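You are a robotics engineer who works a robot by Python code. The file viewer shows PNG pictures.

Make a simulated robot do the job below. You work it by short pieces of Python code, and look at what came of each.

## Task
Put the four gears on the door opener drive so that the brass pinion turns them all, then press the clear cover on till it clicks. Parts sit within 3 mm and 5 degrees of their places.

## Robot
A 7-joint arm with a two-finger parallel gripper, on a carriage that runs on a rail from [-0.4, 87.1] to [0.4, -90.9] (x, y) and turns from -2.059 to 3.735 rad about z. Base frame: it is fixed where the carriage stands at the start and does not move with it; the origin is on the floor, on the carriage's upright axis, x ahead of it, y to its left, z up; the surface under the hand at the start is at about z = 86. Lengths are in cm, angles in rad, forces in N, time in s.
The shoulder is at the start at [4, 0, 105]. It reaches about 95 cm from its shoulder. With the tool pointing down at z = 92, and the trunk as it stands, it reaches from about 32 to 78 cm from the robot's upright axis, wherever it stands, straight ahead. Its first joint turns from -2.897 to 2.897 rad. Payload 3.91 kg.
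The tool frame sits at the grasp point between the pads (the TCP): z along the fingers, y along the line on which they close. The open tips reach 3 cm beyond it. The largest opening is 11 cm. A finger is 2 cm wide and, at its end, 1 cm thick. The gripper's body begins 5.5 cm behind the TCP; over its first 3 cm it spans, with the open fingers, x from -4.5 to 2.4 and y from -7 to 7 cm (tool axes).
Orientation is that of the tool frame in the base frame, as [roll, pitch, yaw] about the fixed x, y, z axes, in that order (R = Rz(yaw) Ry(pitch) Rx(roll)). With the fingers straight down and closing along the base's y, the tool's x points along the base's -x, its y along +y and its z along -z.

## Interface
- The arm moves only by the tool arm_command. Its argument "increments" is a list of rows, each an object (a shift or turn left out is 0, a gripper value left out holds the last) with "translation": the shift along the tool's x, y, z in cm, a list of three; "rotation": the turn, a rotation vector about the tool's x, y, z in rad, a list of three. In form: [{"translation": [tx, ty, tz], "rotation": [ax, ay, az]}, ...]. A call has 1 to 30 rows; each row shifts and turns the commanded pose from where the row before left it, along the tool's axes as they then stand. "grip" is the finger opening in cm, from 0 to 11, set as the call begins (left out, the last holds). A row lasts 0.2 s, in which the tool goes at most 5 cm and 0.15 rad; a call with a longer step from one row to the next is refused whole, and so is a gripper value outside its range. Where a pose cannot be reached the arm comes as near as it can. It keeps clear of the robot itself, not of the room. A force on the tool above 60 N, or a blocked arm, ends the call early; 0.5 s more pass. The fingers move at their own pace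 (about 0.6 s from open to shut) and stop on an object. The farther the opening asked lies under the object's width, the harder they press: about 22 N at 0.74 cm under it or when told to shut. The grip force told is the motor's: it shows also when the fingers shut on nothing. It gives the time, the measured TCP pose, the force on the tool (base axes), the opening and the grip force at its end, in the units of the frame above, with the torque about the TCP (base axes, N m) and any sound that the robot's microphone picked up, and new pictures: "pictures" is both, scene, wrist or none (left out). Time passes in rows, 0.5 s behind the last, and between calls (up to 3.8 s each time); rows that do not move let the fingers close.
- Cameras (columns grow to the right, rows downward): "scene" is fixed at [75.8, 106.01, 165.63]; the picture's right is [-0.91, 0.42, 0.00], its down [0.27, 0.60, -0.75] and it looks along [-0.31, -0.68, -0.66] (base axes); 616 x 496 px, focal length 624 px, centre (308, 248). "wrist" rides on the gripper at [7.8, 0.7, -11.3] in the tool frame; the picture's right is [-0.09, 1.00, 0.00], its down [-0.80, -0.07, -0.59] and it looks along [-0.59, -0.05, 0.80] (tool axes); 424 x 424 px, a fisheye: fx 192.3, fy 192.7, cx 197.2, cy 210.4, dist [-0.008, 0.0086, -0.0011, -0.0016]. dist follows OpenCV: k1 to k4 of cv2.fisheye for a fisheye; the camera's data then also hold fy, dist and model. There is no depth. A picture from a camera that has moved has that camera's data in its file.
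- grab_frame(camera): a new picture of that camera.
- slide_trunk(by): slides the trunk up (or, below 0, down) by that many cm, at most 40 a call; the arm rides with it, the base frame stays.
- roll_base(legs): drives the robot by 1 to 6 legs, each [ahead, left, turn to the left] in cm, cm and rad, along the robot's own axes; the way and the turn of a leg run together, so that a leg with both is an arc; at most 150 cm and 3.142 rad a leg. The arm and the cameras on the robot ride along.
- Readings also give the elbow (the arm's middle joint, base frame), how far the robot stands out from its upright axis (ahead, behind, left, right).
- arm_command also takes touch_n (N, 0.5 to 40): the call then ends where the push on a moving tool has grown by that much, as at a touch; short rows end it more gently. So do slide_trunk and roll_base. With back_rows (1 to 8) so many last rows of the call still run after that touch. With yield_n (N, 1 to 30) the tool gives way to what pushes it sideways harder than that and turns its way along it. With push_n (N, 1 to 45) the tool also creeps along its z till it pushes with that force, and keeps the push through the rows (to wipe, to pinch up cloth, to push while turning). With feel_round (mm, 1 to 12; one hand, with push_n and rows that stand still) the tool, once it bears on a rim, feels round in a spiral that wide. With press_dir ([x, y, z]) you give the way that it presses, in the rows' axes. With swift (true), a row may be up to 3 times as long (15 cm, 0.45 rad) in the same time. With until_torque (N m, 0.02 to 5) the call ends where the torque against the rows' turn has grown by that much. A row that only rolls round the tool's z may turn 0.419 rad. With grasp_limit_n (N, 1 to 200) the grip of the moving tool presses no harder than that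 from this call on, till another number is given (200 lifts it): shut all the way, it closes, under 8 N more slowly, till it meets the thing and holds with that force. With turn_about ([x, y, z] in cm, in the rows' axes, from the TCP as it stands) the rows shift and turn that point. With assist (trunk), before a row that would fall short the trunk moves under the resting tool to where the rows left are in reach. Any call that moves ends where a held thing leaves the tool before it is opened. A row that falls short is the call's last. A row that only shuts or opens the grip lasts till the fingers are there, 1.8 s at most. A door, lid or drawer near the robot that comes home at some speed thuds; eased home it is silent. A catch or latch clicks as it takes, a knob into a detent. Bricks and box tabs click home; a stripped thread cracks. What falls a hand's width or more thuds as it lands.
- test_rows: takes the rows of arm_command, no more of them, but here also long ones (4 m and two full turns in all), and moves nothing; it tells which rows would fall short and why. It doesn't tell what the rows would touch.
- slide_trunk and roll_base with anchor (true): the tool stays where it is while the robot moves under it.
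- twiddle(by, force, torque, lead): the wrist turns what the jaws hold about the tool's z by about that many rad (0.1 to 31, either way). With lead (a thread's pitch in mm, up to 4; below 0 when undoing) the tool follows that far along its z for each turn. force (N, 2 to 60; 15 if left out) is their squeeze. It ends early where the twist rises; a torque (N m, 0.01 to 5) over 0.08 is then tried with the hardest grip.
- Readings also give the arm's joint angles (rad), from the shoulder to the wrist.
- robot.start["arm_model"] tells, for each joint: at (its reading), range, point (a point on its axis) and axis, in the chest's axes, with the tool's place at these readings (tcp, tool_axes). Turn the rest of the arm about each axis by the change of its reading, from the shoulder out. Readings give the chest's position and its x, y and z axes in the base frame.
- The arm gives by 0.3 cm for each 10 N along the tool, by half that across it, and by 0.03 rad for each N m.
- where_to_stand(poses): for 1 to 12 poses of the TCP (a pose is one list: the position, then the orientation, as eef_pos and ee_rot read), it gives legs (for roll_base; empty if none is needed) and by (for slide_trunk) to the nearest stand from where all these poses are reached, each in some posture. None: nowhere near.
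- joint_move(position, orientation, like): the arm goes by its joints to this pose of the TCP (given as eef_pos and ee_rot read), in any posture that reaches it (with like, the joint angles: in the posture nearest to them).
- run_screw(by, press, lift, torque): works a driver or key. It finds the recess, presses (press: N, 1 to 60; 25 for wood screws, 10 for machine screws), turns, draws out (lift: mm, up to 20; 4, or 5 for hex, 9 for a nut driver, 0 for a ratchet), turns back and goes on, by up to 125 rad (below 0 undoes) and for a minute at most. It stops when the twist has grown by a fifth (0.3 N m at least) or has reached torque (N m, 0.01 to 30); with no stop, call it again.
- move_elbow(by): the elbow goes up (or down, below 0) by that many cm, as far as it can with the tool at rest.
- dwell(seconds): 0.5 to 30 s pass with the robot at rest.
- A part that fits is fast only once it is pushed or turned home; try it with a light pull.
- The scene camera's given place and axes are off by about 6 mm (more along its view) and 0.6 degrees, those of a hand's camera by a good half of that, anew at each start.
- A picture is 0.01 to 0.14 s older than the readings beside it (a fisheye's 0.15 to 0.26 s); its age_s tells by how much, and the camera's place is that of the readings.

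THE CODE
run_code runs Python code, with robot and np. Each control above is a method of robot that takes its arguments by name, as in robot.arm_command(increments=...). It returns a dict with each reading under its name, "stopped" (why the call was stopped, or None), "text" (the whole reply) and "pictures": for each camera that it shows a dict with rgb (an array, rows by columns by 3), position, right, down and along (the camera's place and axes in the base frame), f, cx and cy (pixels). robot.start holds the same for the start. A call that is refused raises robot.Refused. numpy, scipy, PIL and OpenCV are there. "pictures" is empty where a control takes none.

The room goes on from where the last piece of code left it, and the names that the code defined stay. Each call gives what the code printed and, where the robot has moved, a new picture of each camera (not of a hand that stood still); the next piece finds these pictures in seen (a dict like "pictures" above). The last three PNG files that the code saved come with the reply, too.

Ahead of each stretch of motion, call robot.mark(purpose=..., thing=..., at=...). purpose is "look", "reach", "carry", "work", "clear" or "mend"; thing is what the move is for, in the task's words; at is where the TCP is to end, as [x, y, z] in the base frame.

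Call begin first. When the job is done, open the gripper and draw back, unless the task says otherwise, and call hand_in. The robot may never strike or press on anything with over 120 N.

Request:
begin()

```text
The code runs in /workdir/runs/start0.
clock: 0.0
eef_pos: [31.49, 27.46, 122.91]
ee_rot: [-3.141, -0.002, -3.142]
wrist_force: [-0.2, -0.1, 0.3]
wrist_torque: [0.02, 0.0, -0.02]
finger_gap: 10.99
gripper_force: 0.1
joint angles: [-0.693, -0.033, 0.089, 1.698, 0.003, 1.477, 0.782]
elbow: [5.67, 1.55, 142.83]
trunk travel left (down, up): [-49.5, 9.5]
robot x, y, heading: [-0.02, -0.04, -0.004]
stands out: [36.9, 20.9, 108.1, 112.0]
chest position: [-0.01, -0.15, 104.91]
chest axes: [[1.0, 0.0, 0.0], [0.0, 1.0, 0.0], [0.0, 0.0, 1.0]]
at 0 s; pictures: scene, wrist
```

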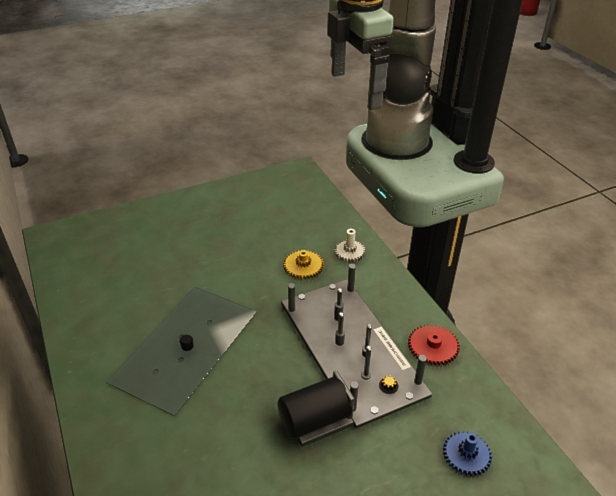

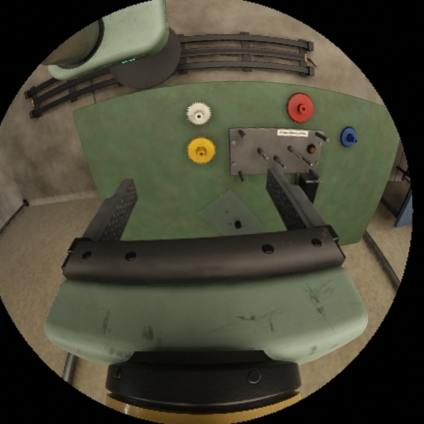

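```python
from PIL import Image
import cv2
S=robot.start
print({k:v for k,v in S.items() if k not in('pictures','text')})
for k,p in S['pictures'].items():
    print(k,{a:b for a,b in p.items() if a!='rgb'},p['rgb'].shape)
def crop(p,box,s,name):
    im=Image.fromarray(p['rgb'] if isinstance(p,dict) else p).crop(box)
    im=im.resize((im.width*s,im.height*s),Image.BICUBIC); im.save(name)
sc=S['pictures']['scene']; wr=S['pictures']['wrist']
crop(sc,(260,210,510,490),4,'a.png')
crop(wr,(170,80,380,250),5,'b.png')
crop(sc,(90,270,280,430),5,'c.png')
```

```text
{'stopped': None, 'clock': 0.0, 'eef_pos': [31.49, 27.46, 122.91], 'ee_rot': [-3.141, -0.002, -3.142], 'wrist_force': [-0.2, -0.1, 0.3], 'wrist_torque': [0.02, 0.0, -0.02], 'finger_gap': 10.99, 'gripper_force': 0.1, 'joint angles': [-0.693, -0.033, 0.089, 1.698, 0.003, 1.477, 0.782], 'elbow': [5.67, 1.55, 142.83], 'trunk travel left (down, up)': [-49.5, 9.5], 'robot x, y, heading': [-0.02, -0.04, -0.004], 'stands out': [36.9, 20.9, 108.1, 112.0], 'chest position': [-0.01, -0.15, 104.91], 'chest axes': [[1.0, 0.0, 0.0], [0.0, 1.0, 0.0], [0.0, 0.0, 1.0]], 'arm_model': {'at': [-0.69342, -0.03351, 0.08831, 1.6989, 0.00297, 1.47602, 0.78138], 'range': [[-2.86234, 2.86234], [-1.46608, 2.05949], [-2.56563, 2.56563], [0.03491, 2.56563], [-2.86234, 2.86234], [-2.00713, 2.00713], [-3.00197, 3.00197]], 'point': [[4.0, 0.0, -16.0], [4.0, 0.0, 0.0], [3.71, -0.24, 11.39], [5.7, 1.85, 38.1], [14.09, 10.19, 40.78], [31.39, 27.35, 38.46], [31.39, 27.35, 31.46]], 'axis': [[0.0, 0.0, -1.0], [-0.6392, 0.769, 0.0], [-0.0258, -0.0214, 0.9994], [-0.7045, 0.7097, -0.003], [0.7067, 0.7012, -0.0946], [-0.7043, 0.7099, 0.0], [0.0, 0.0, -1.0]], 'slides': [False, False, False, False, False, False, False], 'tcp': [31.39, 27.35, 17.96], 'tool_axes':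 [[-1.0, -0.0001, 0.0], [-0.0001, 1.0, 0.0], [0.0, 0.0, -1.0]]}}
scene {'position': array([ 75.8 , 106.01, 165.63]), 'right': array([-0.9094,  0.4159,  0.    ]), 'down': array([ 0.2744,  0.6   , -0.7515]), 'along': array([-0.3126, -0.6834, -0.6598]), 'f': 624.1, 'cx': 308.0, 'cy': 248.0, 'age_s': 0.086} (496, 616, 3)
wrist {'position': array([ 23.5 ,  28.01, 134.42]), 'right': array([0.0882, 0.9961, 0.0011]), 'down': array([ 0.8012, -0.0716,  0.5941]), 'along': array([ 0.5919, -0.0516, -0.8044]), 'f': 192.3, 'cx': 197.2, 'cy': 210.4, 'fy': 192.7, 'dist': array([-0.008 ,  0.0086, -0.0011, -0.0016]), 'model': 'fisheye', 'age_s': 0.237} (424, 424, 3)
at 0 s; pictures: a.png, b.png, c.png
```

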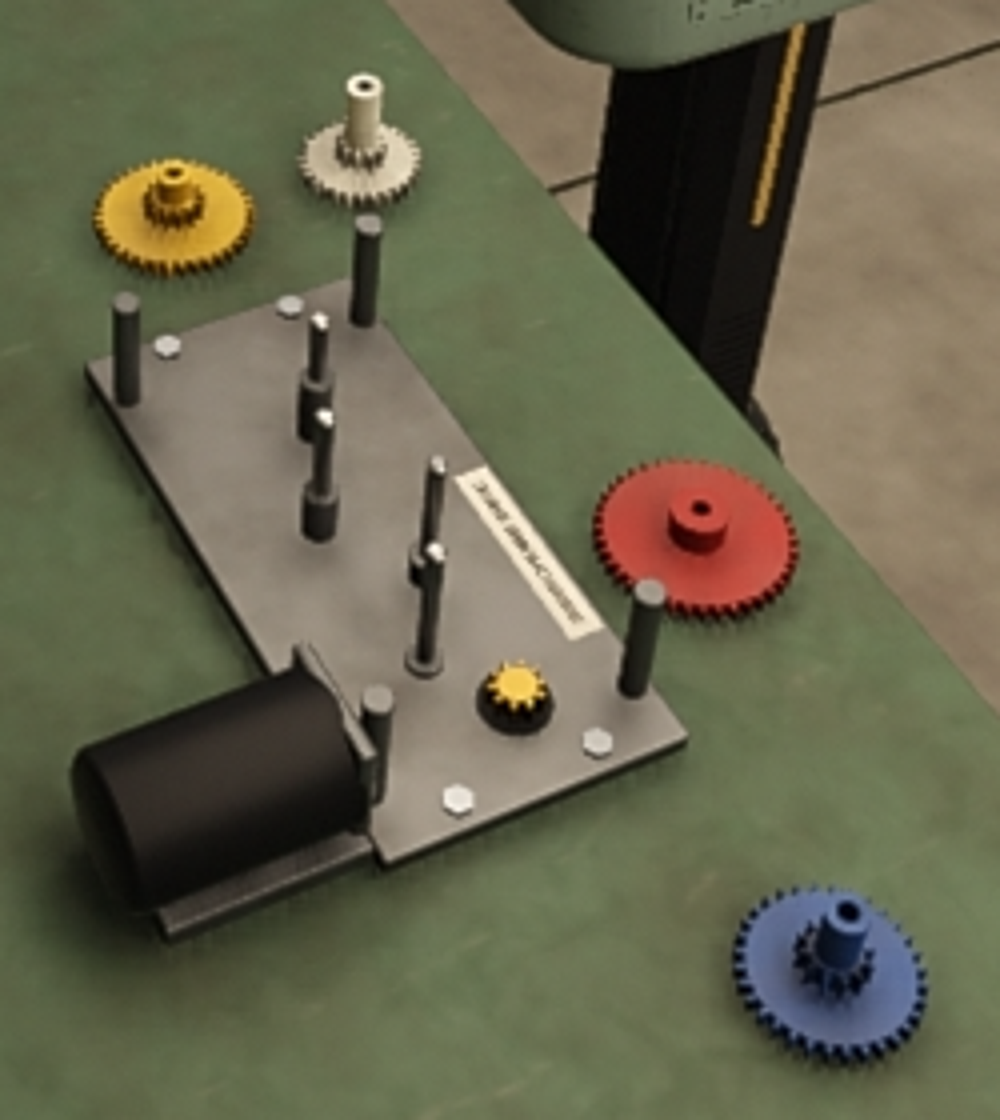

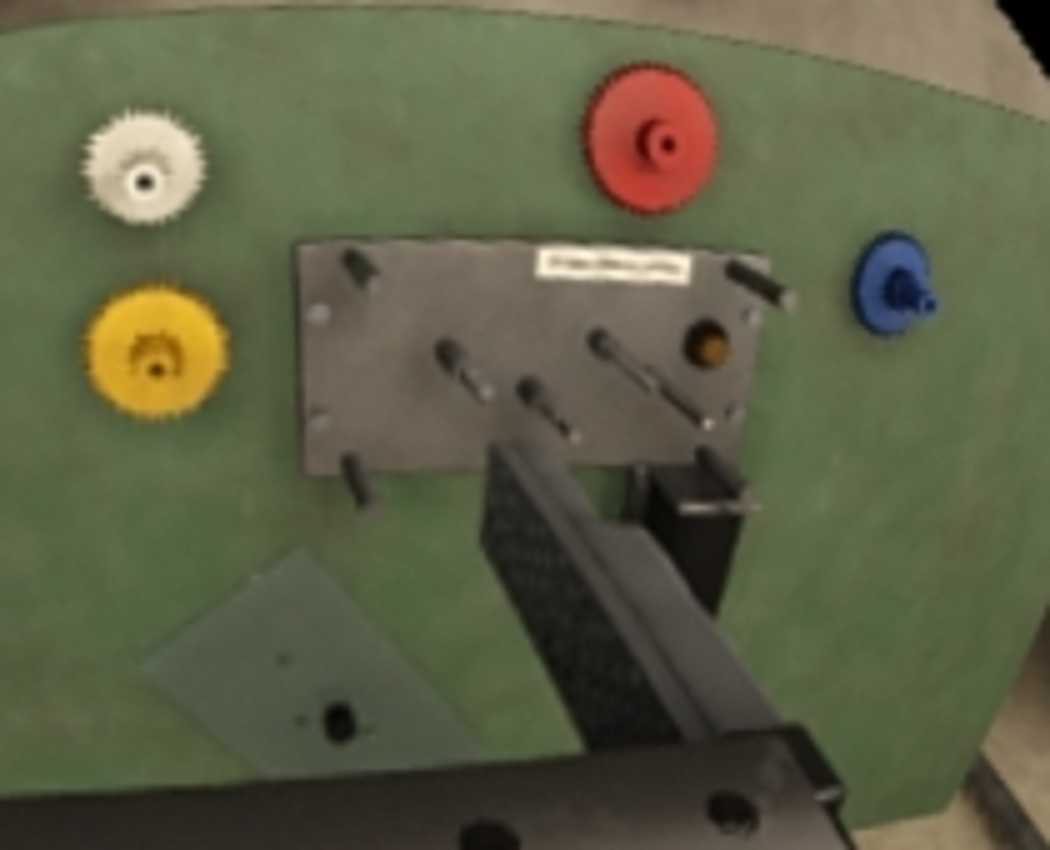

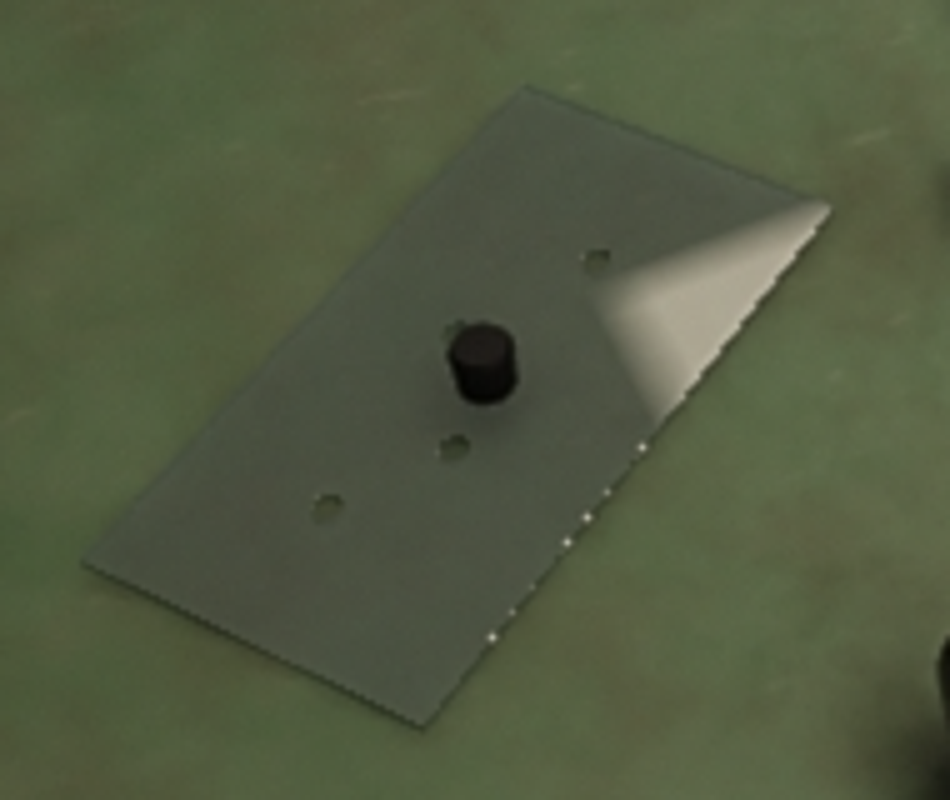

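```python
from scipy.spatial.transform import Rotation as Rot
from scipy.optimize import least_squares
def avg(cam,n=8):
    fs=[robot.grab_frame(camera=cam) for i in range(n)]
    ps=[f['pictures'][cam] for f in fs]
    p=dict(ps[-1]); p['f32']=np.mean([q['rgb'].astype(np.float32) for q in ps],0); p['rgb']=np.clip(p['f32']+.5,0,255).astype(np.uint8)
    print('noise',np.std(ps[0]['rgb'].astype(float)-ps[1]['rgb']), fs[-1].get('clock'))
    return p
sc0=avg('scene'); wr0=avg('wrist')
def ray(p,u,v):
    if p.get('model')=='fisheye':
        x=(u-p['cx'])/p['f']; y=(v-p['cy'])/p['fy']; td=np.hypot(x,y); k=p['dist']; t=td
        for i in range(20):
            t=td/(1+k[0]*t**2+k[1]*t**4+k[2]*t**6+k[3]*t**8)
        d=np.array([np.sin(t)*x/td,np.sin(t)*y/td,np.cos(t)])
    else:
        d=np.array([(u-p['cx'])/p['f'],(v-p['cy'])/p['f'],1])
    d=d[0]*p['right']+d[1]*p['down']+d[2]*p['along']
    return d/np.linalg.norm(d)
def proj(p,X):
    X=np.asarray(X,float); d=X-p['position']
    x,y,z=d@p['right'],d@p['down'],d@p['along']
    if p.get('model')=='fisheye':
        r=np.hypot(x,y); t=np.arctan2(r,z); k=p['dist']
        td=t*(1+k[0]*t**2+k[1]*t**4+k[2]*t**6+k[3]*t**8)
        return np.stack([p['cx']+p['f']*td*x/r,p['cy']+p['fy']*td*y/r],-1)
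    return np.stack([p['cx']+p['f']*x/z,p['cy']+p['f']*y/z],-1)
def onz(p,u,v,z):
    d=ray(p,u,v); return p['position']+d*(z-p['position'][2])/d[2]
def tri(obs):
    A=np.zeros((3,3));b=np.zeros(3)
    for p,u,v in obs:
        d=ray(p,u,v);M=np.eye(3)-np.outer(d,d);A+=M;b+=M@p['position']
    X=np.linalg.solve(A,b)
    return X,[np.round(proj(p,X)-[u,v],1) for p,u,v in obs]
def ca(x,y): return (260+x/4-.5,210+y/4-.5)
def cb(x,y): return (170+x/5-.5,80+y/5-.5)
def cc(x,y): return (90+x/5-.5,270+y/5-.5)
pts={'white_top':((365,86),(144,182)),'yel_top':((174,173),(157,369)),'red_top':((701,508),(667,144)),'blue_top':((848,911),(926,303)),
's4':((319,319),(487,394)),'s3':((324,415),(574,436)),'s1':((435,549),(708,424)),'pin':((518,682),(712,350)),
'postA':((369,224),(370,283)),'postB':((126,302),(364,506)),'postC':((650,590),(787,299)),
'boltA':((290,306),(318,313)),'boltB':((167,346),(320,418)),'boltC':((597,742),(750,316)),'boltD':((458,799),(733,412)),
'corB':((86,365),(305,473)),'corC':((688,735),(772,258))}
for k,(a,b) in pts.items():
    X,e=tri([(sc0,*ca(*a)),(wr0,*cb(*b))]); print(k,X.round(2),e)
for k,(a,b) in {'knob':((483,345),(340,724)),'c1':((527,87),(140,668)),'c2':((832,205),(302,547))}.items():
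    X,e=tri([(sc0,*cc(*a)),(wr0,*cb(*b))]); print(k,X.round(2),e)
crop(sc0,(270,220,380,300),9,'a.png')
crop(sc0,(320,280,470,430),7,'b.png')
crop(sc0,(430,420,510,490),9,'c.png')
```

```text
noise 1.1020722648453343 None
noise 6.384095274992792 None
white_top [30.39 27.41 90.39] [array([2.9, 0.6]), array([-1.3,  2.1])]
yel_top [40.25 27.23 88.33] [array([2.7, 1. ]), array([-1.1,  1.7])]
red_top [28.67 54.15 87.93] [array([ 4.2, -0.2]), array([-1.4,  2. ])]
blue_top [35.36 72.8  90.04] [array([ 4.7, -0.4]), array([-1.3,  1.4])]
s4 [40.62 42.79 93.17] [array([3.6, 0.8]), array([-1.4,  2. ])]
s3 [42.88 47.66 93.25] [array([3.7, 0.7]), array([-1.3,  1.8])]
s1 [42.18 55.46 93.38] [array([4. , 0.5]), array([-1.4,  1.8])]
pin [39.95 58.58 87.91] [array([3.6, 0.3]), array([-1.1,  1.5])]
postA [35.41 37.28 91.83] [array([3.2, 0.6]), array([-1.3,  2. ])]
postB [47.02 37.26 91.74] [array([2.6, 1. ]), array([-1. ,  1.5])]
postC [35.4  59.81 92.53] [array([ 4.3, -0.1]), array([-1.4,  1.8])]
boltA [38.34 35.72 86.59] [array([3. , 0.7]), array([-1.1,  1.7])]
boltB [44.36 35.75 86.54] [array([3.2, 1.1]), array([-1.2,  1.8])]
boltC [38.12 61.59 86.9 ] [array([4. , 0.1]), array([-1.2,  1.5])]
boltD [44.19 61.61 86.87] [array([3.6, 0.4]), array([-1. ,  1.3])]
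corB [47.89 34.96 86.07] [array([3.3, 1.3]), array([-1.2,  1.8])]
corC [34.64 62.66 86.73] [array([ 4.6, -0.1]), array([-1.4,  1.7])]
knob [65.74 37.38 87.12] [array([3.1, 1.8]), array([-1. ,  1.5])]
c1 [60.83 24.67 85.59] [array([1.5, 1. ]), array([-0.6,  0.9])]
c2 [52.77 34.92 85.75] [array([2.5, 1.1]), array([-0.9,  1.3])]
at 0 s; pictures: a.png, b.png, c.png
```

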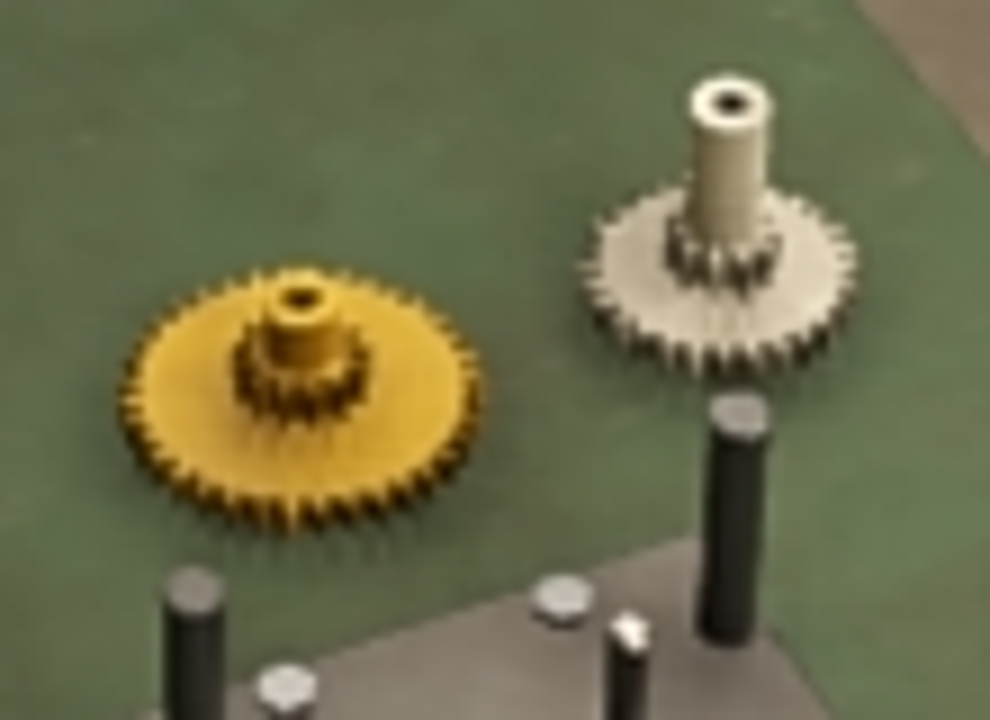

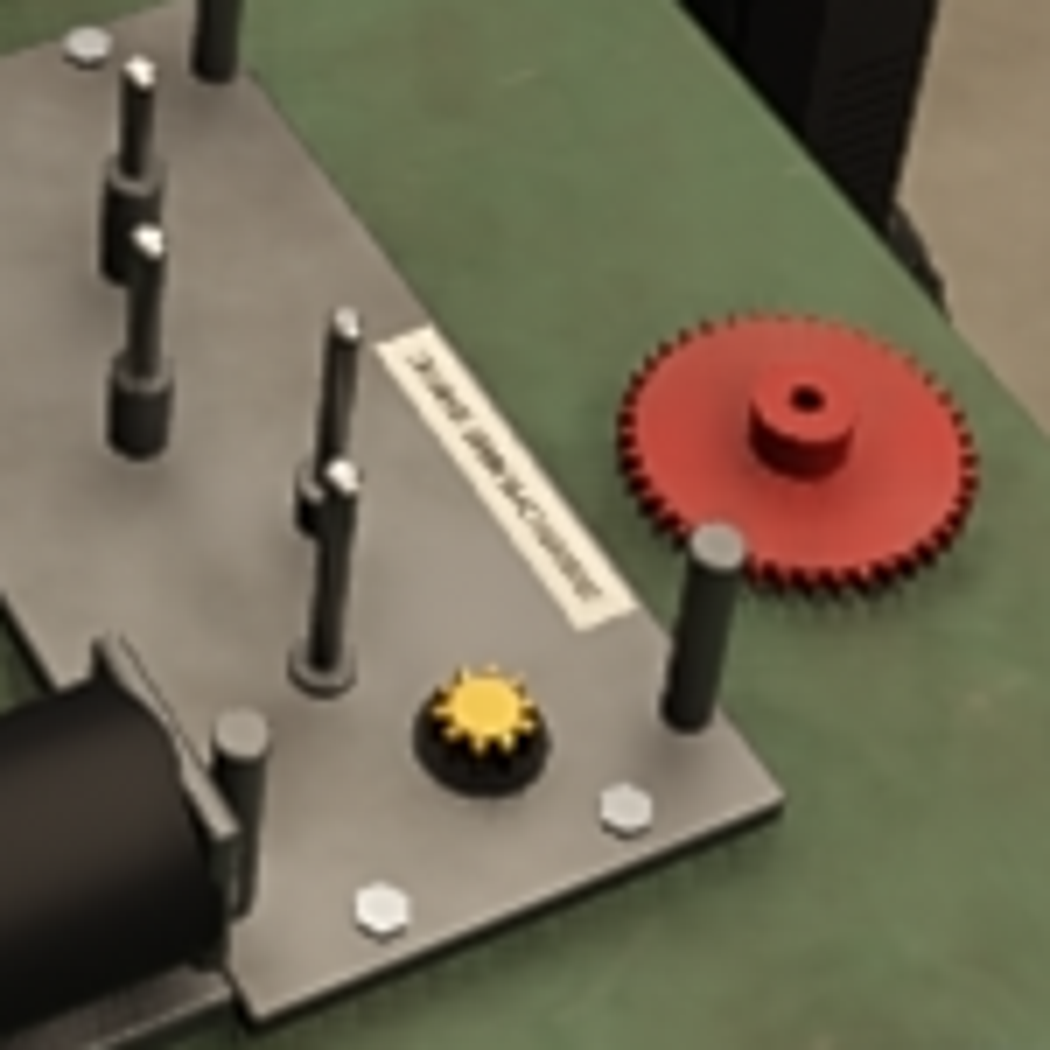

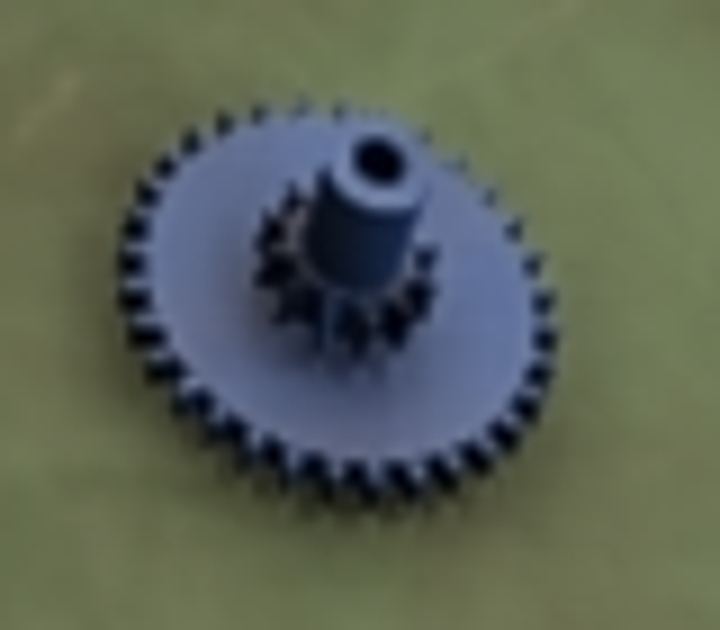

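```python
from PIL import ImageDraw
wr0=avg('wrist',16)
def show(p,box,s,name,P3=(),P2=(),lines=(),gamma=1.0):
    a=p['f32'] if 'f32' in p else p['rgb'].astype(np.float32)
    a=a[box[1]:box[3],box[0]:box[2]]
    a=cv2.resize(a,None,fx=s,fy=s,interpolation=cv2.INTER_CUBIC)
    a=255*(np.clip(a,0,255)/255)**gamma
    im=Image.fromarray(a.astype(np.uint8)); d=ImageDraw.Draw(im)
    f=lambda uv:((uv[0]+.5-box[0])*s,(uv[1]+.5-box[1])*s)
    for X in P3:
        x,y=f(proj(p,X)); d.line([x-5,y,x+5,y],fill=(0,255,255)); d.line([x,y-5,x,y+5],fill=(0,255,255))
    for uv in P2:
        x,y=f(uv); d.line([x-5,y,x+5,y],fill=(255,0,255)); d.line([x,y-5,x,y+5],fill=(255,0,255))
    for L in lines:
        d.line([f(q) for q in proj(p,np.array(L))],fill=(0,255,255))
    im.save(name)
def RT(r): return Rot.from_euler('xyz',r['ee_rot']).as_matrix(), np.array(r['eef_pos'])
R,t=RT(S)
Rd=np.diag([-1.,1,-1])
t0=np.array([31.39,27.35,122.96])
tips=[t0+Rd@np.array([x,y,3]) for x in(-1,1) for y in(-6.5,-5.5,5.5,6.5)]
show(wr0,(70,160,170,260),9,'a.png',tips,gamma=.6)
show(wr0,(240,150,340,250),9,'b.png',tips,gamma=.6)
for k,a in {'h1':(597,261),'h2':(458,331),'h3':(454,447),'h4':(328,507),'c1':(527,87),'c2':(832,205),'c3':(424,727),'c4':(82,563)}.items():
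    print(k,onz(sc0,*cc(*a),86.3).round(2))
print('knob',onz(sc0,*cc(483,345),88.3).round(2))
def cb2(x,y): return (320+x/7-.5,280+y/7-.5)
for k,a in {'s4':(138,70),'s3':(148,238),'s2':(346,322),'s1':(343,476),'pC':(717,546),'pD':(242,733)}.items():
    print(k,onz(sc0,*cb2(*a),93.3 if k[0]=='s' else 92.3).round(2))
print(Rd.T@(wr0['position']-t0), Rd.T@wr0['right'],Rd.T@wr0['down'],Rd.T@wr0['along'])
show(wr0,(185,180,275,245),11,'c.png',gamma=.8)
```

```text
noise 2.170173190367665 None
h1 [61.41 34.09 86.3 ]
h2 [66.56 35.15 86.3 ]
h3 [68.02 39.83 86.3 ]
h4 [72.29 40.49 86.3 ]
c1 [61.13 25.03 86.3 ]
c2 [53.22 34.99 86.3 ]
c3 [71.71 49.6  86.3 ]
c4 [79.75 39.44 86.3 ]
knob [66.23 37.85 88.3 ]
s4 [41.17 42.55 93.3 ]
s3 [43.35 47.39 93.3 ]
s2 [40.52 51.43 93.3 ]
s1 [42.68 55.22 93.3 ]
pC [35.93 59.49 92.3 ]
pD [47.33 59.57 92.3 ]
[  7.89   0.66 -11.46] [-0.0882  0.9961 -0.0011] [-0.8012 -0.0716 -0.5941] [-0.5919 -0.0516  0.8044]
at 0 s; pictures: a.png, b.png, c.png
```

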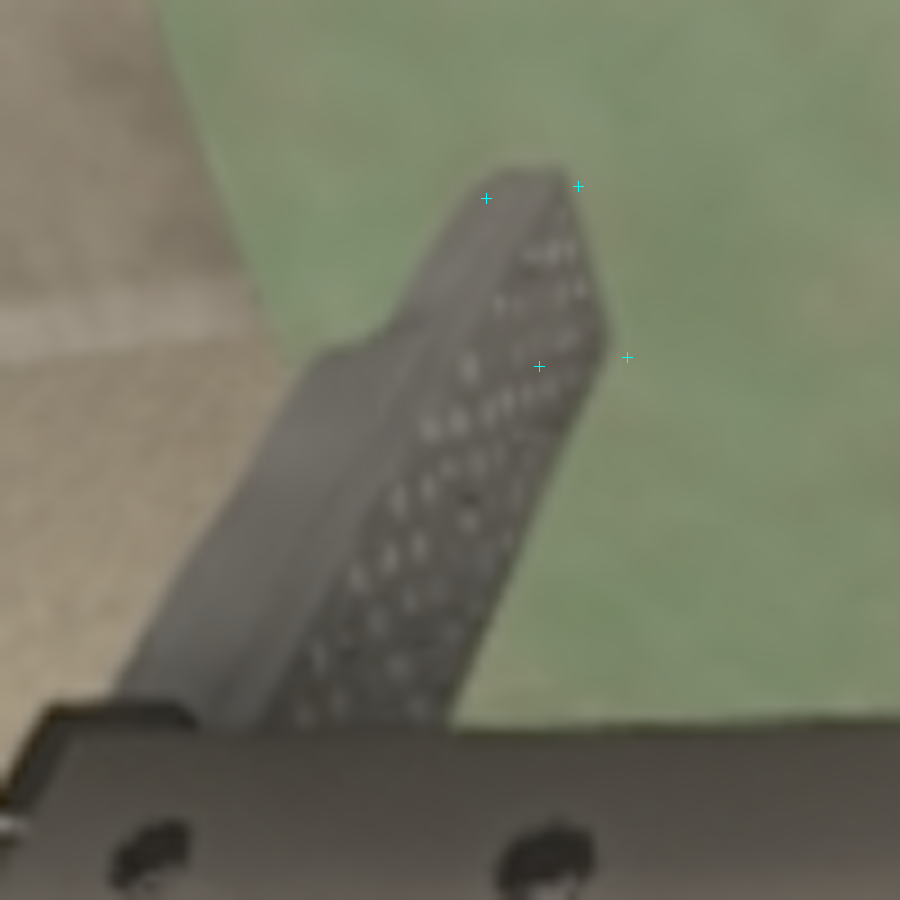

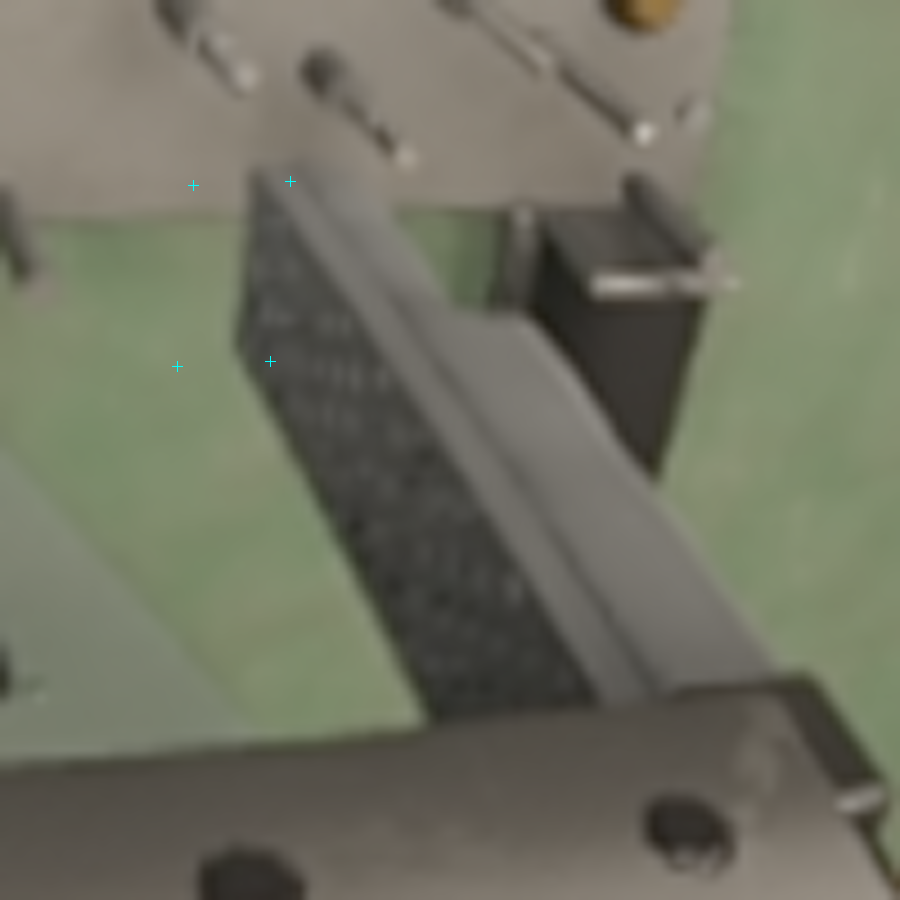

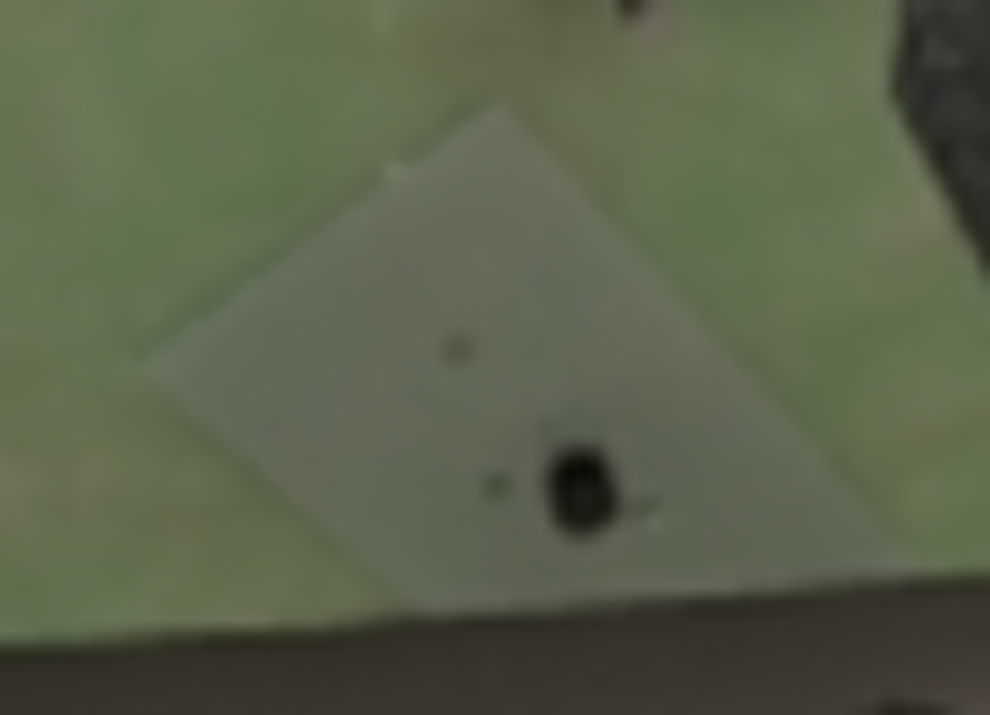

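```python
cmd={'t':np.array([31.40,27.35,122.93]),'R':Rd.copy()}
log=[]
def Ryaw(a): return Rot.from_euler('z',a).as_matrix()@Rd
def mkrows(poses):
    t,R=cmd['t'].copy(),cmd['R'].copy(); rows=[]
    for t2,R2 in poses:
        rows.append({'translation':[float(x) for x in R.T@(t2-t)],'rotation':[float(x) for x in Rot.from_matrix(R.T@R2).as_rotvec()]})
        t,R=t2,R2
    return rows
def path(way,R2=None,step=3.5,rstep=.12,blend=3.0,rspan=(0,1),nmin=2):
    P=[cmd['t']]+[np.array(w,float) for w in way]
    pts=[P[0]]
    for i in range(1,len(P)-1):
        a,b,c=P[i-1],P[i],P[i+1]; r=min(blend,np.linalg.norm(b-a)/2,np.linalg.norm(c-b)/2)
        p0=b+(a-b)/np.linalg.norm(a-b)*r; p2=b+(c-b)/np.linalg.norm(c-b)*r
        for s in np.linspace(0,1,12): pts.append((1-s)**2*p0+2*s*(1-s)*b+s*s*p2)
    pts.append(P[-1]); pts=np.array(pts)
    L=np.r_[0,np.cumsum(np.linalg.norm(np.diff(pts,axis=0),axis=1))]
    R1=cmd['R']; R2=R1 if R2 is None else R2; rv=Rot.from_matrix(R1.T@R2).as_rotvec()
    n=nmin
    while True:
        w=np.minimum(1,np.minimum(np.arange(1,n+1),np.arange(n,0,-1))/2.5); s=np.cumsum(w)/w.sum()
        sr=np.clip((s-rspan[0])/(rspan[1]-rspan[0]),0,1)
        if np.diff(np.r_[0,s]).max()*L[-1]<=step and np.diff(np.r_[0,sr]).max()*np.linalg.norm(rv)<=rstep: break
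        n+=1
    return [(np.array([np.interp(x*L[-1],L,pts[:,k]) for k in range(3)]),R1@Rot.from_rotvec(rv*y).as_matrix()) for x,y in zip(s,sr)]
def run(poses,**kw):
    r=robot.arm_command(increments=mkrows(poses),**kw)
    cmd['t'],cmd['R']=poses[-1][0].copy(),poses[-1][1].copy()
    print(r['text']); print('cmd',cmd['t'].round(2))
    log.append((dict(cmd),r)); 
    global last; last=r
    return r
def go(way,R2=None,pk={},**kw): return run(path(way,R2,**pk),**kw)
views={}
def snap(name,n=10):
    p=avg('wrist',n); p['cmd_t']=cmd['t'].copy(); p['cmd_R']=cmd['R'].copy(); p['r']={k:v for k,v in last.items() if k!='pictures'}; views[name]=p; return p
last=S; snap('v0',16)
o=[np.pi,0,np.pi]
print(robot.where_to_stand(poses=[[42.2,55.5,92]+o,[35.4,72.8,91]+o,[35.4,72.8,103]+o,[40.2,27.2,90]+o,[28.7,54.2,90]+o,[65.8,37.5,90]+o])['text'])
robot.mark(purpose='reach',thing='white gear',at=[30.25,27.4,91.8])
go([[30.25,27.4,97]],grip=4.0)
p=snap('v1')
show(p,(140,110,424,260),4,'a.png')
```

```text
noise 1.0226011490773 None
legs: [[-0.14, 30.45, 0.0]]
by: 0.0
clock: 2.4
eef_pos: [30.1, 27.36, 96.89]
ee_rot: [-3.14, -0.002, -3.14]
wrist_force: [-1.0, 0.7, -0.3]
wrist_torque: [0.01, -0.02, 0.0]
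finger_gap: 3.99
gripper_force: 0.1
joint angles: [-0.696, 0.194, 0.122, 2.217, -0.035, 0.733, 0.841]
elbow: [11.97, 7.45, 141.87]
joints allow a turn about the tool's z of: [2.269, -4.887]
trunk travel left (down, up): [-49.5, 9.5]
robot x, y, heading: [-0.02, -0.04, -0.004]
stands out: [36.1, 20.9, 108.1, 112.0]
chest position: [-0.01, -0.15, 104.91]
chest axes: [[1.0, 0.0, -0.0001], [0.0, 1.0, 0.0], [0.0001, 0.0, 1.0]]
cmd [30.25 27.4  97.  ]
noise 2.673564607592939 None
at 2 s; pictures: scene, wrist, a.png
```

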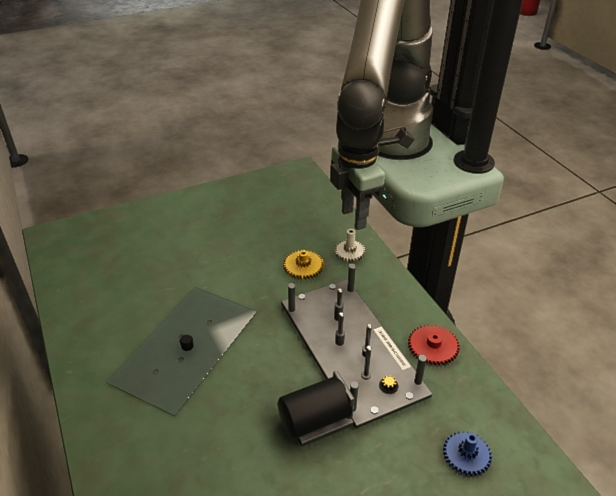

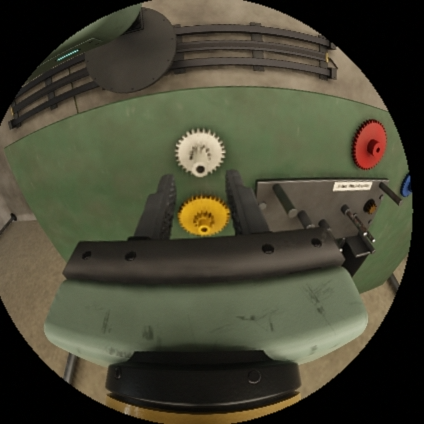

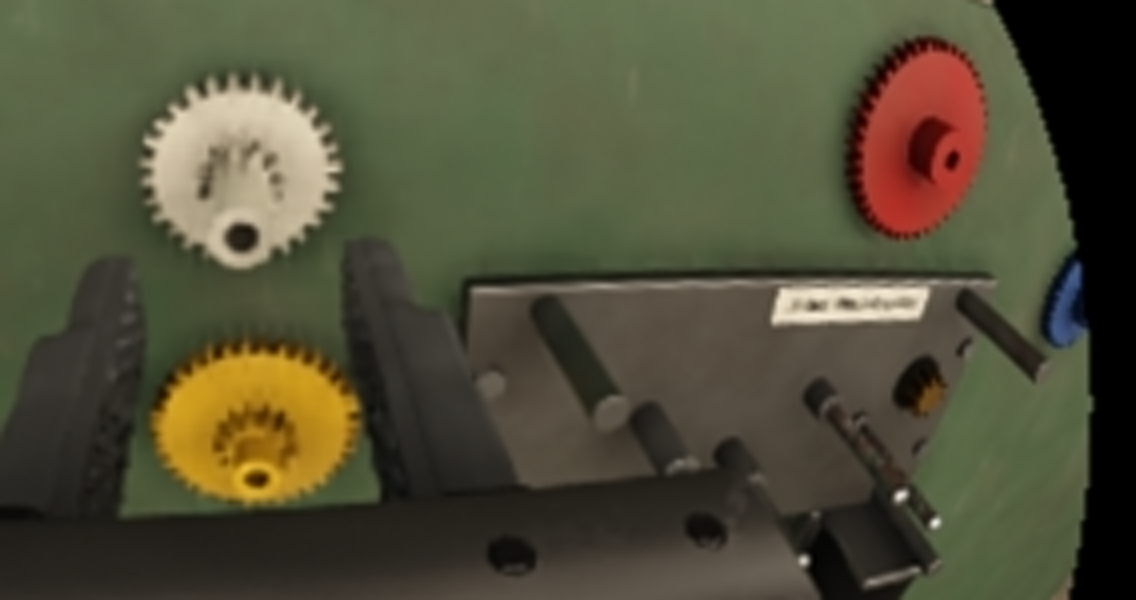

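```python
AM=S['arm_model']
def fk(r):
    q=np.array(r['joint angles'])-np.array(AM['at']); t=np.array(AM['tcp'],float); R=np.array(AM['tool_axes']).T
    for i in range(6,-1,-1):
        a=np.array(AM['axis'][i]); a/=np.linalg.norm(a); Q=Rot.from_rotvec(a*q[i]).as_matrix(); c=np.array(AM['point'][i])
        t=c+Q@(t-c); R=Q@R
    C=np.array(r['chest axes']).T
    return C@R, np.array(r['chest position'])+C@t
for k,p in views.items():
    R,t=fk(p['r']); R1,t1=RT(p['r'])
    print(k,t.round(2),t1,p['cmd_t'],p['position'],(Rd.T@(p['position']-t)).round(2),Rot.from_matrix(R@Rd.T).as_rotvec().round(4),p['right'],p['down'],p['along'])
p=views['v1']
show(p,(150,115,260,245),8,'a.png',gamma=.8)
show(p,(250,170,410,270),7,'b.png',gamma=.7)
show(views['v0'],(220,118,340,198),9,'c.png',gamma=.8)
```

```text
v0 [ 31.38  27.21 122.88] [ 31.49  27.46 122.91] [ 31.4   27.35 122.93] [ 23.5   28.01 134.42] [  7.88   0.8  -11.54] [-0.0004  0.0005 -0.0003] [0.0882 0.9961 0.0011] [ 0.8012 -0.0716  0.5941] [ 0.5919 -0.0516 -0.8044]
v1 [30.13 27.21 96.72] [30.1  27.36 96.89] [30.25 27.4  97.  ] [ 22.3   28.14 108.19] [  7.83   0.93 -11.47] [-0.0005  0.0006  0.0008] [ 0.0852  0.9964 -0.0012] [ 0.8018 -0.0678  0.5937] [ 0.5914 -0.0516 -0.8047]
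at 2 s; pictures: a.png, b.png, c.png
```

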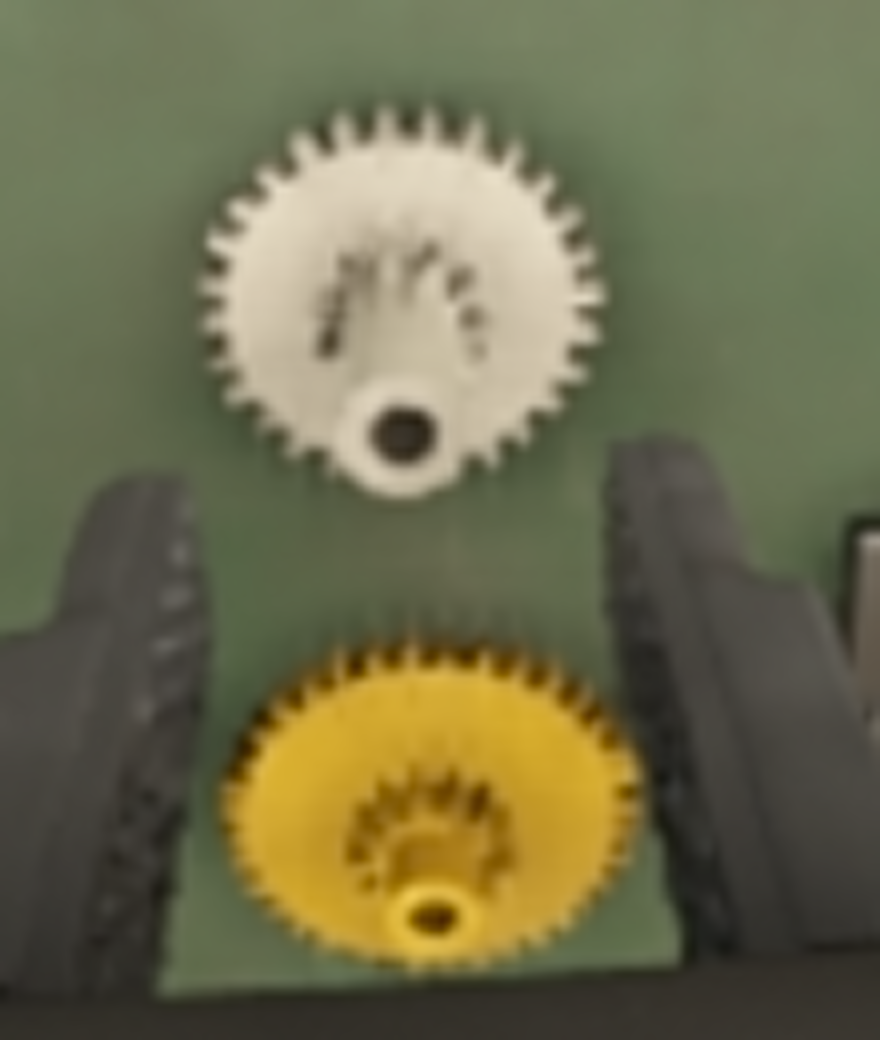

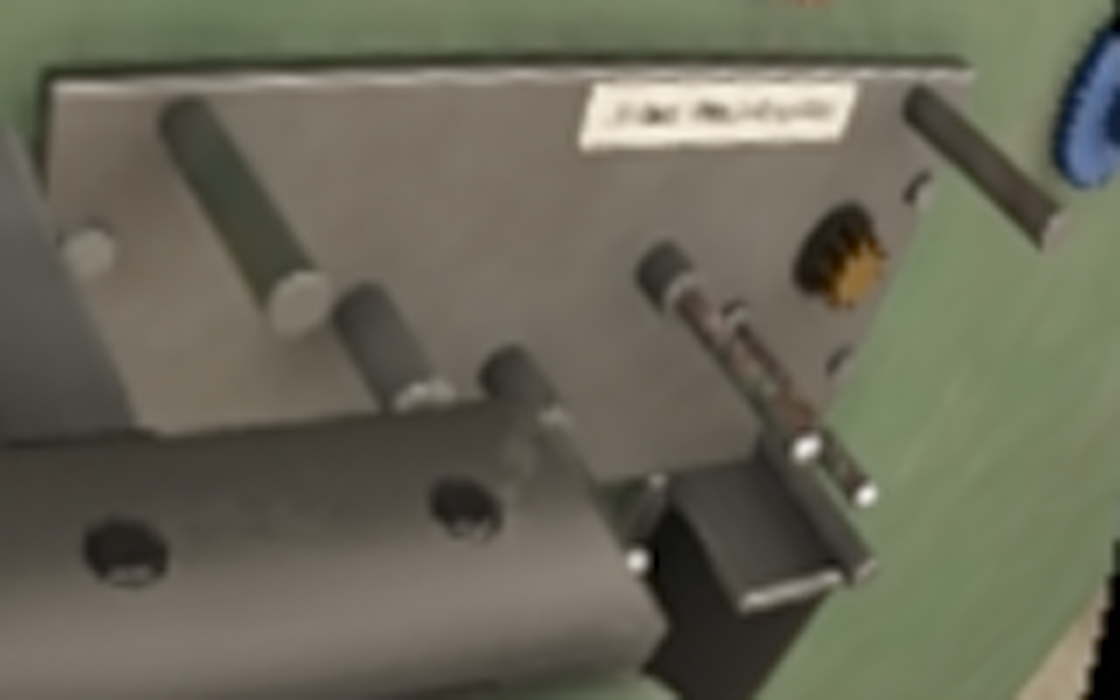

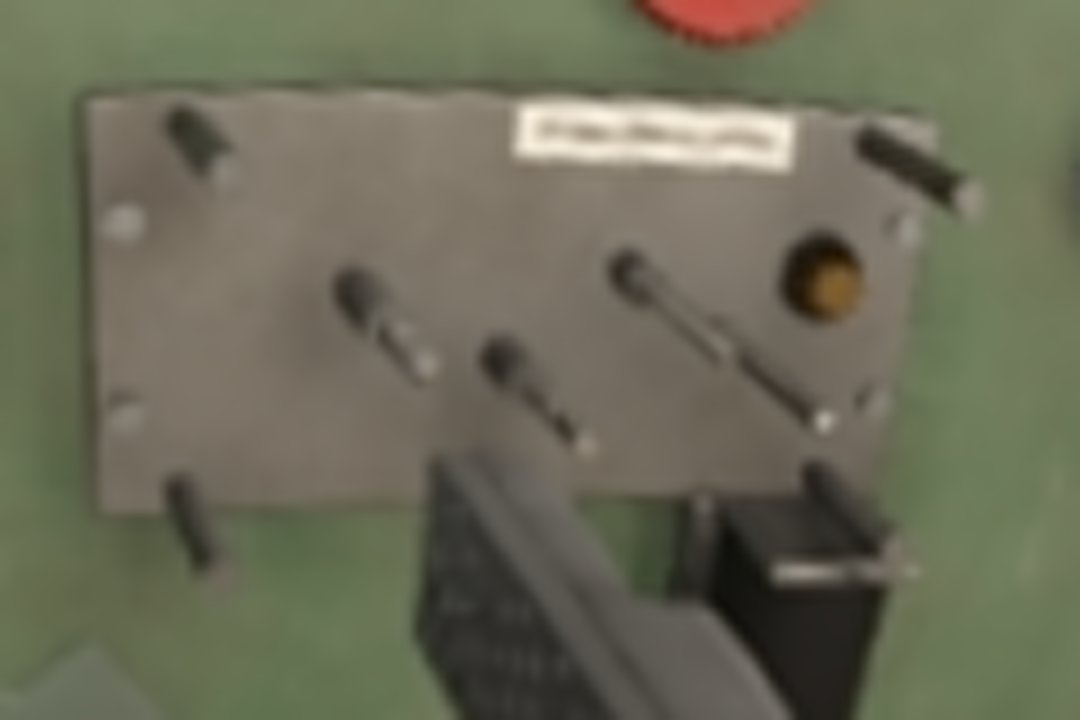

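```python
def px(box,s): return lambda x,y:(box[0]+x/s-.5,box[1]+y/s-.5)
obs={}
def add(v,f,d):
    for k,a in d.items(): obs[(v,k)]=np.array(f(*a))
add('sc',px((270,220),9),{'white':(730,102),'yellow':(301,298),'pA':(740,412),'pB':(194,590),'bA':(563,595),'bB':(287,686)})
add('sc',px((320,280),7),{'s4':(138,70),'s3':(148,238),'s2':(346,322),'s1':(343,476),'pC':(717,546),'pD':(242,733),'red':(806,398),'pin':(487,706),'bC':(625,807),'bD':(382,908),
  'L1':(428,325),'L2':(376,345),'L3':(583,631),'L4':(637,607),'cC':(784,795),'cD':(256,1018)})
add('sc',px((430,420),9),{'blue':(378,161)})
add('sc',ca,{'cB':(86,365)})
add('sc',cc,{'h1':(597,261),'h2':(459,332),'h3':(454,447),'h4':(328,507),'k1':(527,87),'k2':(832,205),'k3':(424,725),'k4':(82,562),'knob':(483,346)})
add('v0',px((220,118),9),{'pA':(224,168),'pB':(216,582),'pC':(967,199),'bA':(124,222),'bB':(127,412),'bC':(905,229),'bD':(875,403),'s4':(426,368),'s3':(584,441),'s2':(722,349),'s1':(823,420),'pin':(836,287),
  'L1':(518,104),'L2':(515,157),'L3':(790,169),'L4':(797,117),'cA':(88,98),'cB':(100,512),'cC':(938,121)})
add('v0',cb,{'white':(144,182),'yellow':(157,369),'red':(667,144),'blue':(926,303)})
add('v0',px((185,180),11),{'h1':(458,349),'h2':(498,486),'k1':(138,368),'k2':(497,100),'knob':(585,505)})
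add('v1',px((150,115),8),{'white':(403,435),'yellow':(433,917)})
add('v1',px((250,170),7),{'pA':(299,304),'pC':(1053,229),'pD':(864,570),'bA':(90,253),'s3':(637,559),'s2':(806,446),'s1':(866,493),'pin':(858,278),
  'L1':(591,84),'L2':(580,150),'L3':(840,140),'L4':(859,84),'cA':(52,82),'cC':(975,70)})
add('v1',px((140,110),4),{'red':(952,159)})
fing=[(1,-1,11,px((70,160),9)(563,168)),(-1,-1,11,px((70,160),9)(611,338)),(1,1,11,px((240,150),9)(252,168)),(-1,1,11,px((240,150),9)(235,345)),
      (1,-1,4,px((150,115),8)(188,471)),(1,1,4,px((150,115),8)(607,440))]
Cn=Rot.from_matrix(np.array([np.array([RT(p['r'])[0].T@p[a] for a in('right','down','along')]).T for p in views.values()])).mean().as_matrix()
cn=np.array([7.83,0.7,-11.33])
def mkcam(base,Rc,c):
    q=dict(base); q['position']=c; q['right'],q['down'],q['along']=Rc.T; return q
groups=[['s1','s2','s3','s4'],['pA','pB','pC','pD'],['bA','bB','bC','bD'],['L1','L2','L3','L4','cA','cB','cC','cD'],['h1','h2','h3','h4','k1','k2','k3','k4']]
def prior(p):
    Rf,tf=fk(p['r']); R1,t1=RT(p['r'])
    t2=p['position']-Rf@cn
    return Rf,(t1+t2)/2
P={}
def ba(verbose=True):
    global cams,HE,P,poses
    names=sorted({k for v,k in obs}); vs=[v for v in views if any(a==v for a,b in obs)]
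    X0=[]
    for k in names:
        o=[((sc0 if v=='sc' else views[v]),*uv) for (v,kk),uv in obs.items() if kk==k]
        X0.append(P[k] if k in P else tri(o)[0] if len(o)>1 else onz(*o[0],86.3))
    pr={v:prior(views[v]) for v in vs}
    Rs=Rot.from_matrix(np.array([sc0[a] for a in('right','down','along')]).T).as_matrix()
    def un(x):
        C=Rot.from_rotvec(x[3:6]).as_matrix()@Cn; c=cn+x[:3]
        cams={'sc':mkcam(sc0,Rot.from_rotvec(x[9:12]).as_matrix()@Rs,sc0['position']+x[6:9])}; poses={}
        for i,v in enumerate(vs):
            d=x[14+6*i:20+6*i]; R=Rot.from_rotvec(d[3:]).as_matrix()@pr[v][0]; t=pr[v][1]+d[:3]
            cams[v]=mkcam(views[v],R@C,t+R@c); poses[v]=(R,t)
        return cams,(C,c),dict(zip(names,x[14+6*len(vs):].reshape(-1,3))),poses
    def res(x):
        cams,(C,c),P,_=un(x)
        r=[x[:3]/.25,x[3:6]/.005,x[6:9]/.7,x[9:12]/.01,[(x[12]-.15)/.15,x[13]/.1]]
        for i in range(len(vs)): r+=[x[14+6*i:17+6*i]/.06,x[17+6*i:20+6*i]/.0015]
        for (v,k),uv in obs.items():
            e=(proj(cams[v],P[k])-uv)/.35; r.append(e/(1+e@e/9)**.25)
        for g in groups:
            z=np.array([P[k][2] for k in g if k in P]); r.append((z-z.mean())/.02)
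        tc=mkcam(wr0,C,c)
        for sx,sy,g,uv in fing: r.append((proj(tc,[sx*1.0,sy*(g/2+x[12]),3+x[13]])-uv)/.6)
        r.append((x[14+6*len(vs):]-np.ravel(X0))/30)
        return np.concatenate(r)
    s=least_squares(res,np.r_[np.zeros(14+6*len(vs)),np.ravel(X0)],x_scale='jac')
    cams,HE,P,poses=un(s.x); sd=np.sqrt(np.diag(np.linalg.inv(s.jac.T@s.jac)))
    print('cost',s.cost,len(s.fun)-len(s.x),'he',s.x[:6].round(4),sd[:6].round(3),'sc',s.x[6:12].round(3),'fing',s.x[12:14].round(2))
    for i,v in enumerate(vs): print(v,poses[v][1].round(2),'-cmd',(poses[v][1]-views[v]['cmd_t']).round(2),s.x[14+6*i:20+6*i].round(3))
    if verbose:
        for k,e in zip(names,sd[14+6*len(vs):].reshape(-1,3)): print(k,P[k].round(2),e.round(2),{v:tuple((proj(cams[v],P[k])-uv).round(1).tolist()) for (v,kk),uv in obs.items() if kk==k and np.linalg.norm(proj(cams[v],P[k])-uv)>.6})
np.set_printoptions(suppress=True,linewidth=160)
ba()
```

```text
cost 31.33080418943202 196 he [-0.28   -0.2578  0.2461  0.0025 -0.0028 -0.0003] [0.076 0.051 0.145 0.002 0.003 0.003] sc [-0.269  0.458  0.189 -0.002 -0.001 -0.004] fing [ 0.17 -0.04]
v0 [ 31.4   27.37 122.99] -cmd [0.   0.02 0.06] [-0.005 -0.014 -0.009 -0.001  0.    -0.   ]
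v1 [30.12 27.41 96.88] -cmd [-0.13  0.01 -0.12] [ 0.007  0.011  0.008  0.001 -0.     0.   ]
L1 [34.88 47.39 86.54] [0.14 0.11 0.21] {}
L2 [36.45 47.5  86.56] [0.14 0.11 0.21] {}
L3 [36.41 56.92 86.56] [0.16 0.14 0.21] {}
L4 [34.85 56.87 86.55] [0.15 0.14 0.21] {}
bA [38.2  35.61 86.88] [0.13 0.08 0.22] {}
bB [44.22 35.63 86.88] [0.15 0.11 0.22] {}
bC [38.12 61.53 86.88] [0.17 0.16 0.22] {}
bD [44.16 61.56 86.88] [0.18 0.16 0.22] {}
blue [35.34 72.77 89.7 ] [0.19 0.19 0.23] {}
cA [34.49 34.6  86.55] [0.13 0.08 0.21] {'v0': (-0.6, -0.6)}
cB [47.81 34.91 86.54] [0.16 0.12 0.21] {'v0': (0.1, 0.6)}
cC [34.56 62.49 86.54] [0.16 0.16 0.21] {'v1': (0.3, 0.6)}
cD [47.71 62.62 86.55] [0.18 0.17 0.21] {}
h1 [60.79 33.71 85.9 ] [0.2  0.15 0.23] {}
h2 [65.99 34.86 85.9 ] [0.21 0.16 0.23] {}
h3 [67.5 39.5 85.9] [0.22 0.18 0.23] {}
h4 [71.8  40.16 85.9 ] [0.23 0.2  0.23] {}
k1 [60.5  24.52 85.9 ] [0.2  0.15 0.23] {}
k2 [52.54 34.69 85.9 ] [0.17 0.13 0.23] {}
k3 [71.23 49.31 85.9 ] [0.24 0.2  0.23] {}
k4 [79.32 39.03 85.9 ] [0.26 0.22 0.23] {}
knob [65.63 37.27 87.58] [0.21 0.17 0.24] {}
pA [35.42 37.39 92.28] [0.12 0.08 0.2 ] {'v0': (0.4, 0.7)}
pB [46.96 37.41 92.28] [0.15 0.11 0.2 ] {'v0': (0.3, -0.5)}
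pC [35.39 59.74 92.28] [0.15 0.15 0.2 ] {}
pD [46.82 59.75 92.28] [0.17 0.17 0.2 ] {}
pin [39.93 58.54 87.84] [0.16 0.15 0.21] {}
red [28.63 54.04 87.79] [0.14 0.13 0.22] {}
s1 [42.08 55.34 93.19] [0.16 0.14 0.19] {}
s2 [39.92 51.53 93.2 ] [0.15 0.13 0.19] {}
s3 [42.68 47.54 93.2 ] [0.15 0.12 0.19] {'sc': (0.6, 0.2), 'v1': (-0.5, 0.5)}
s4 [40.51 42.62 93.2 ] [0.14 0.11 0.19] {}
white [30.34 27.42 90.77] [0.11 0.07 0.23] {}
yellow [40.09 27.19 88.71] [0.14 0.08 0.22] {}
at 2 s; pictures: none, as the robot has not moved
```

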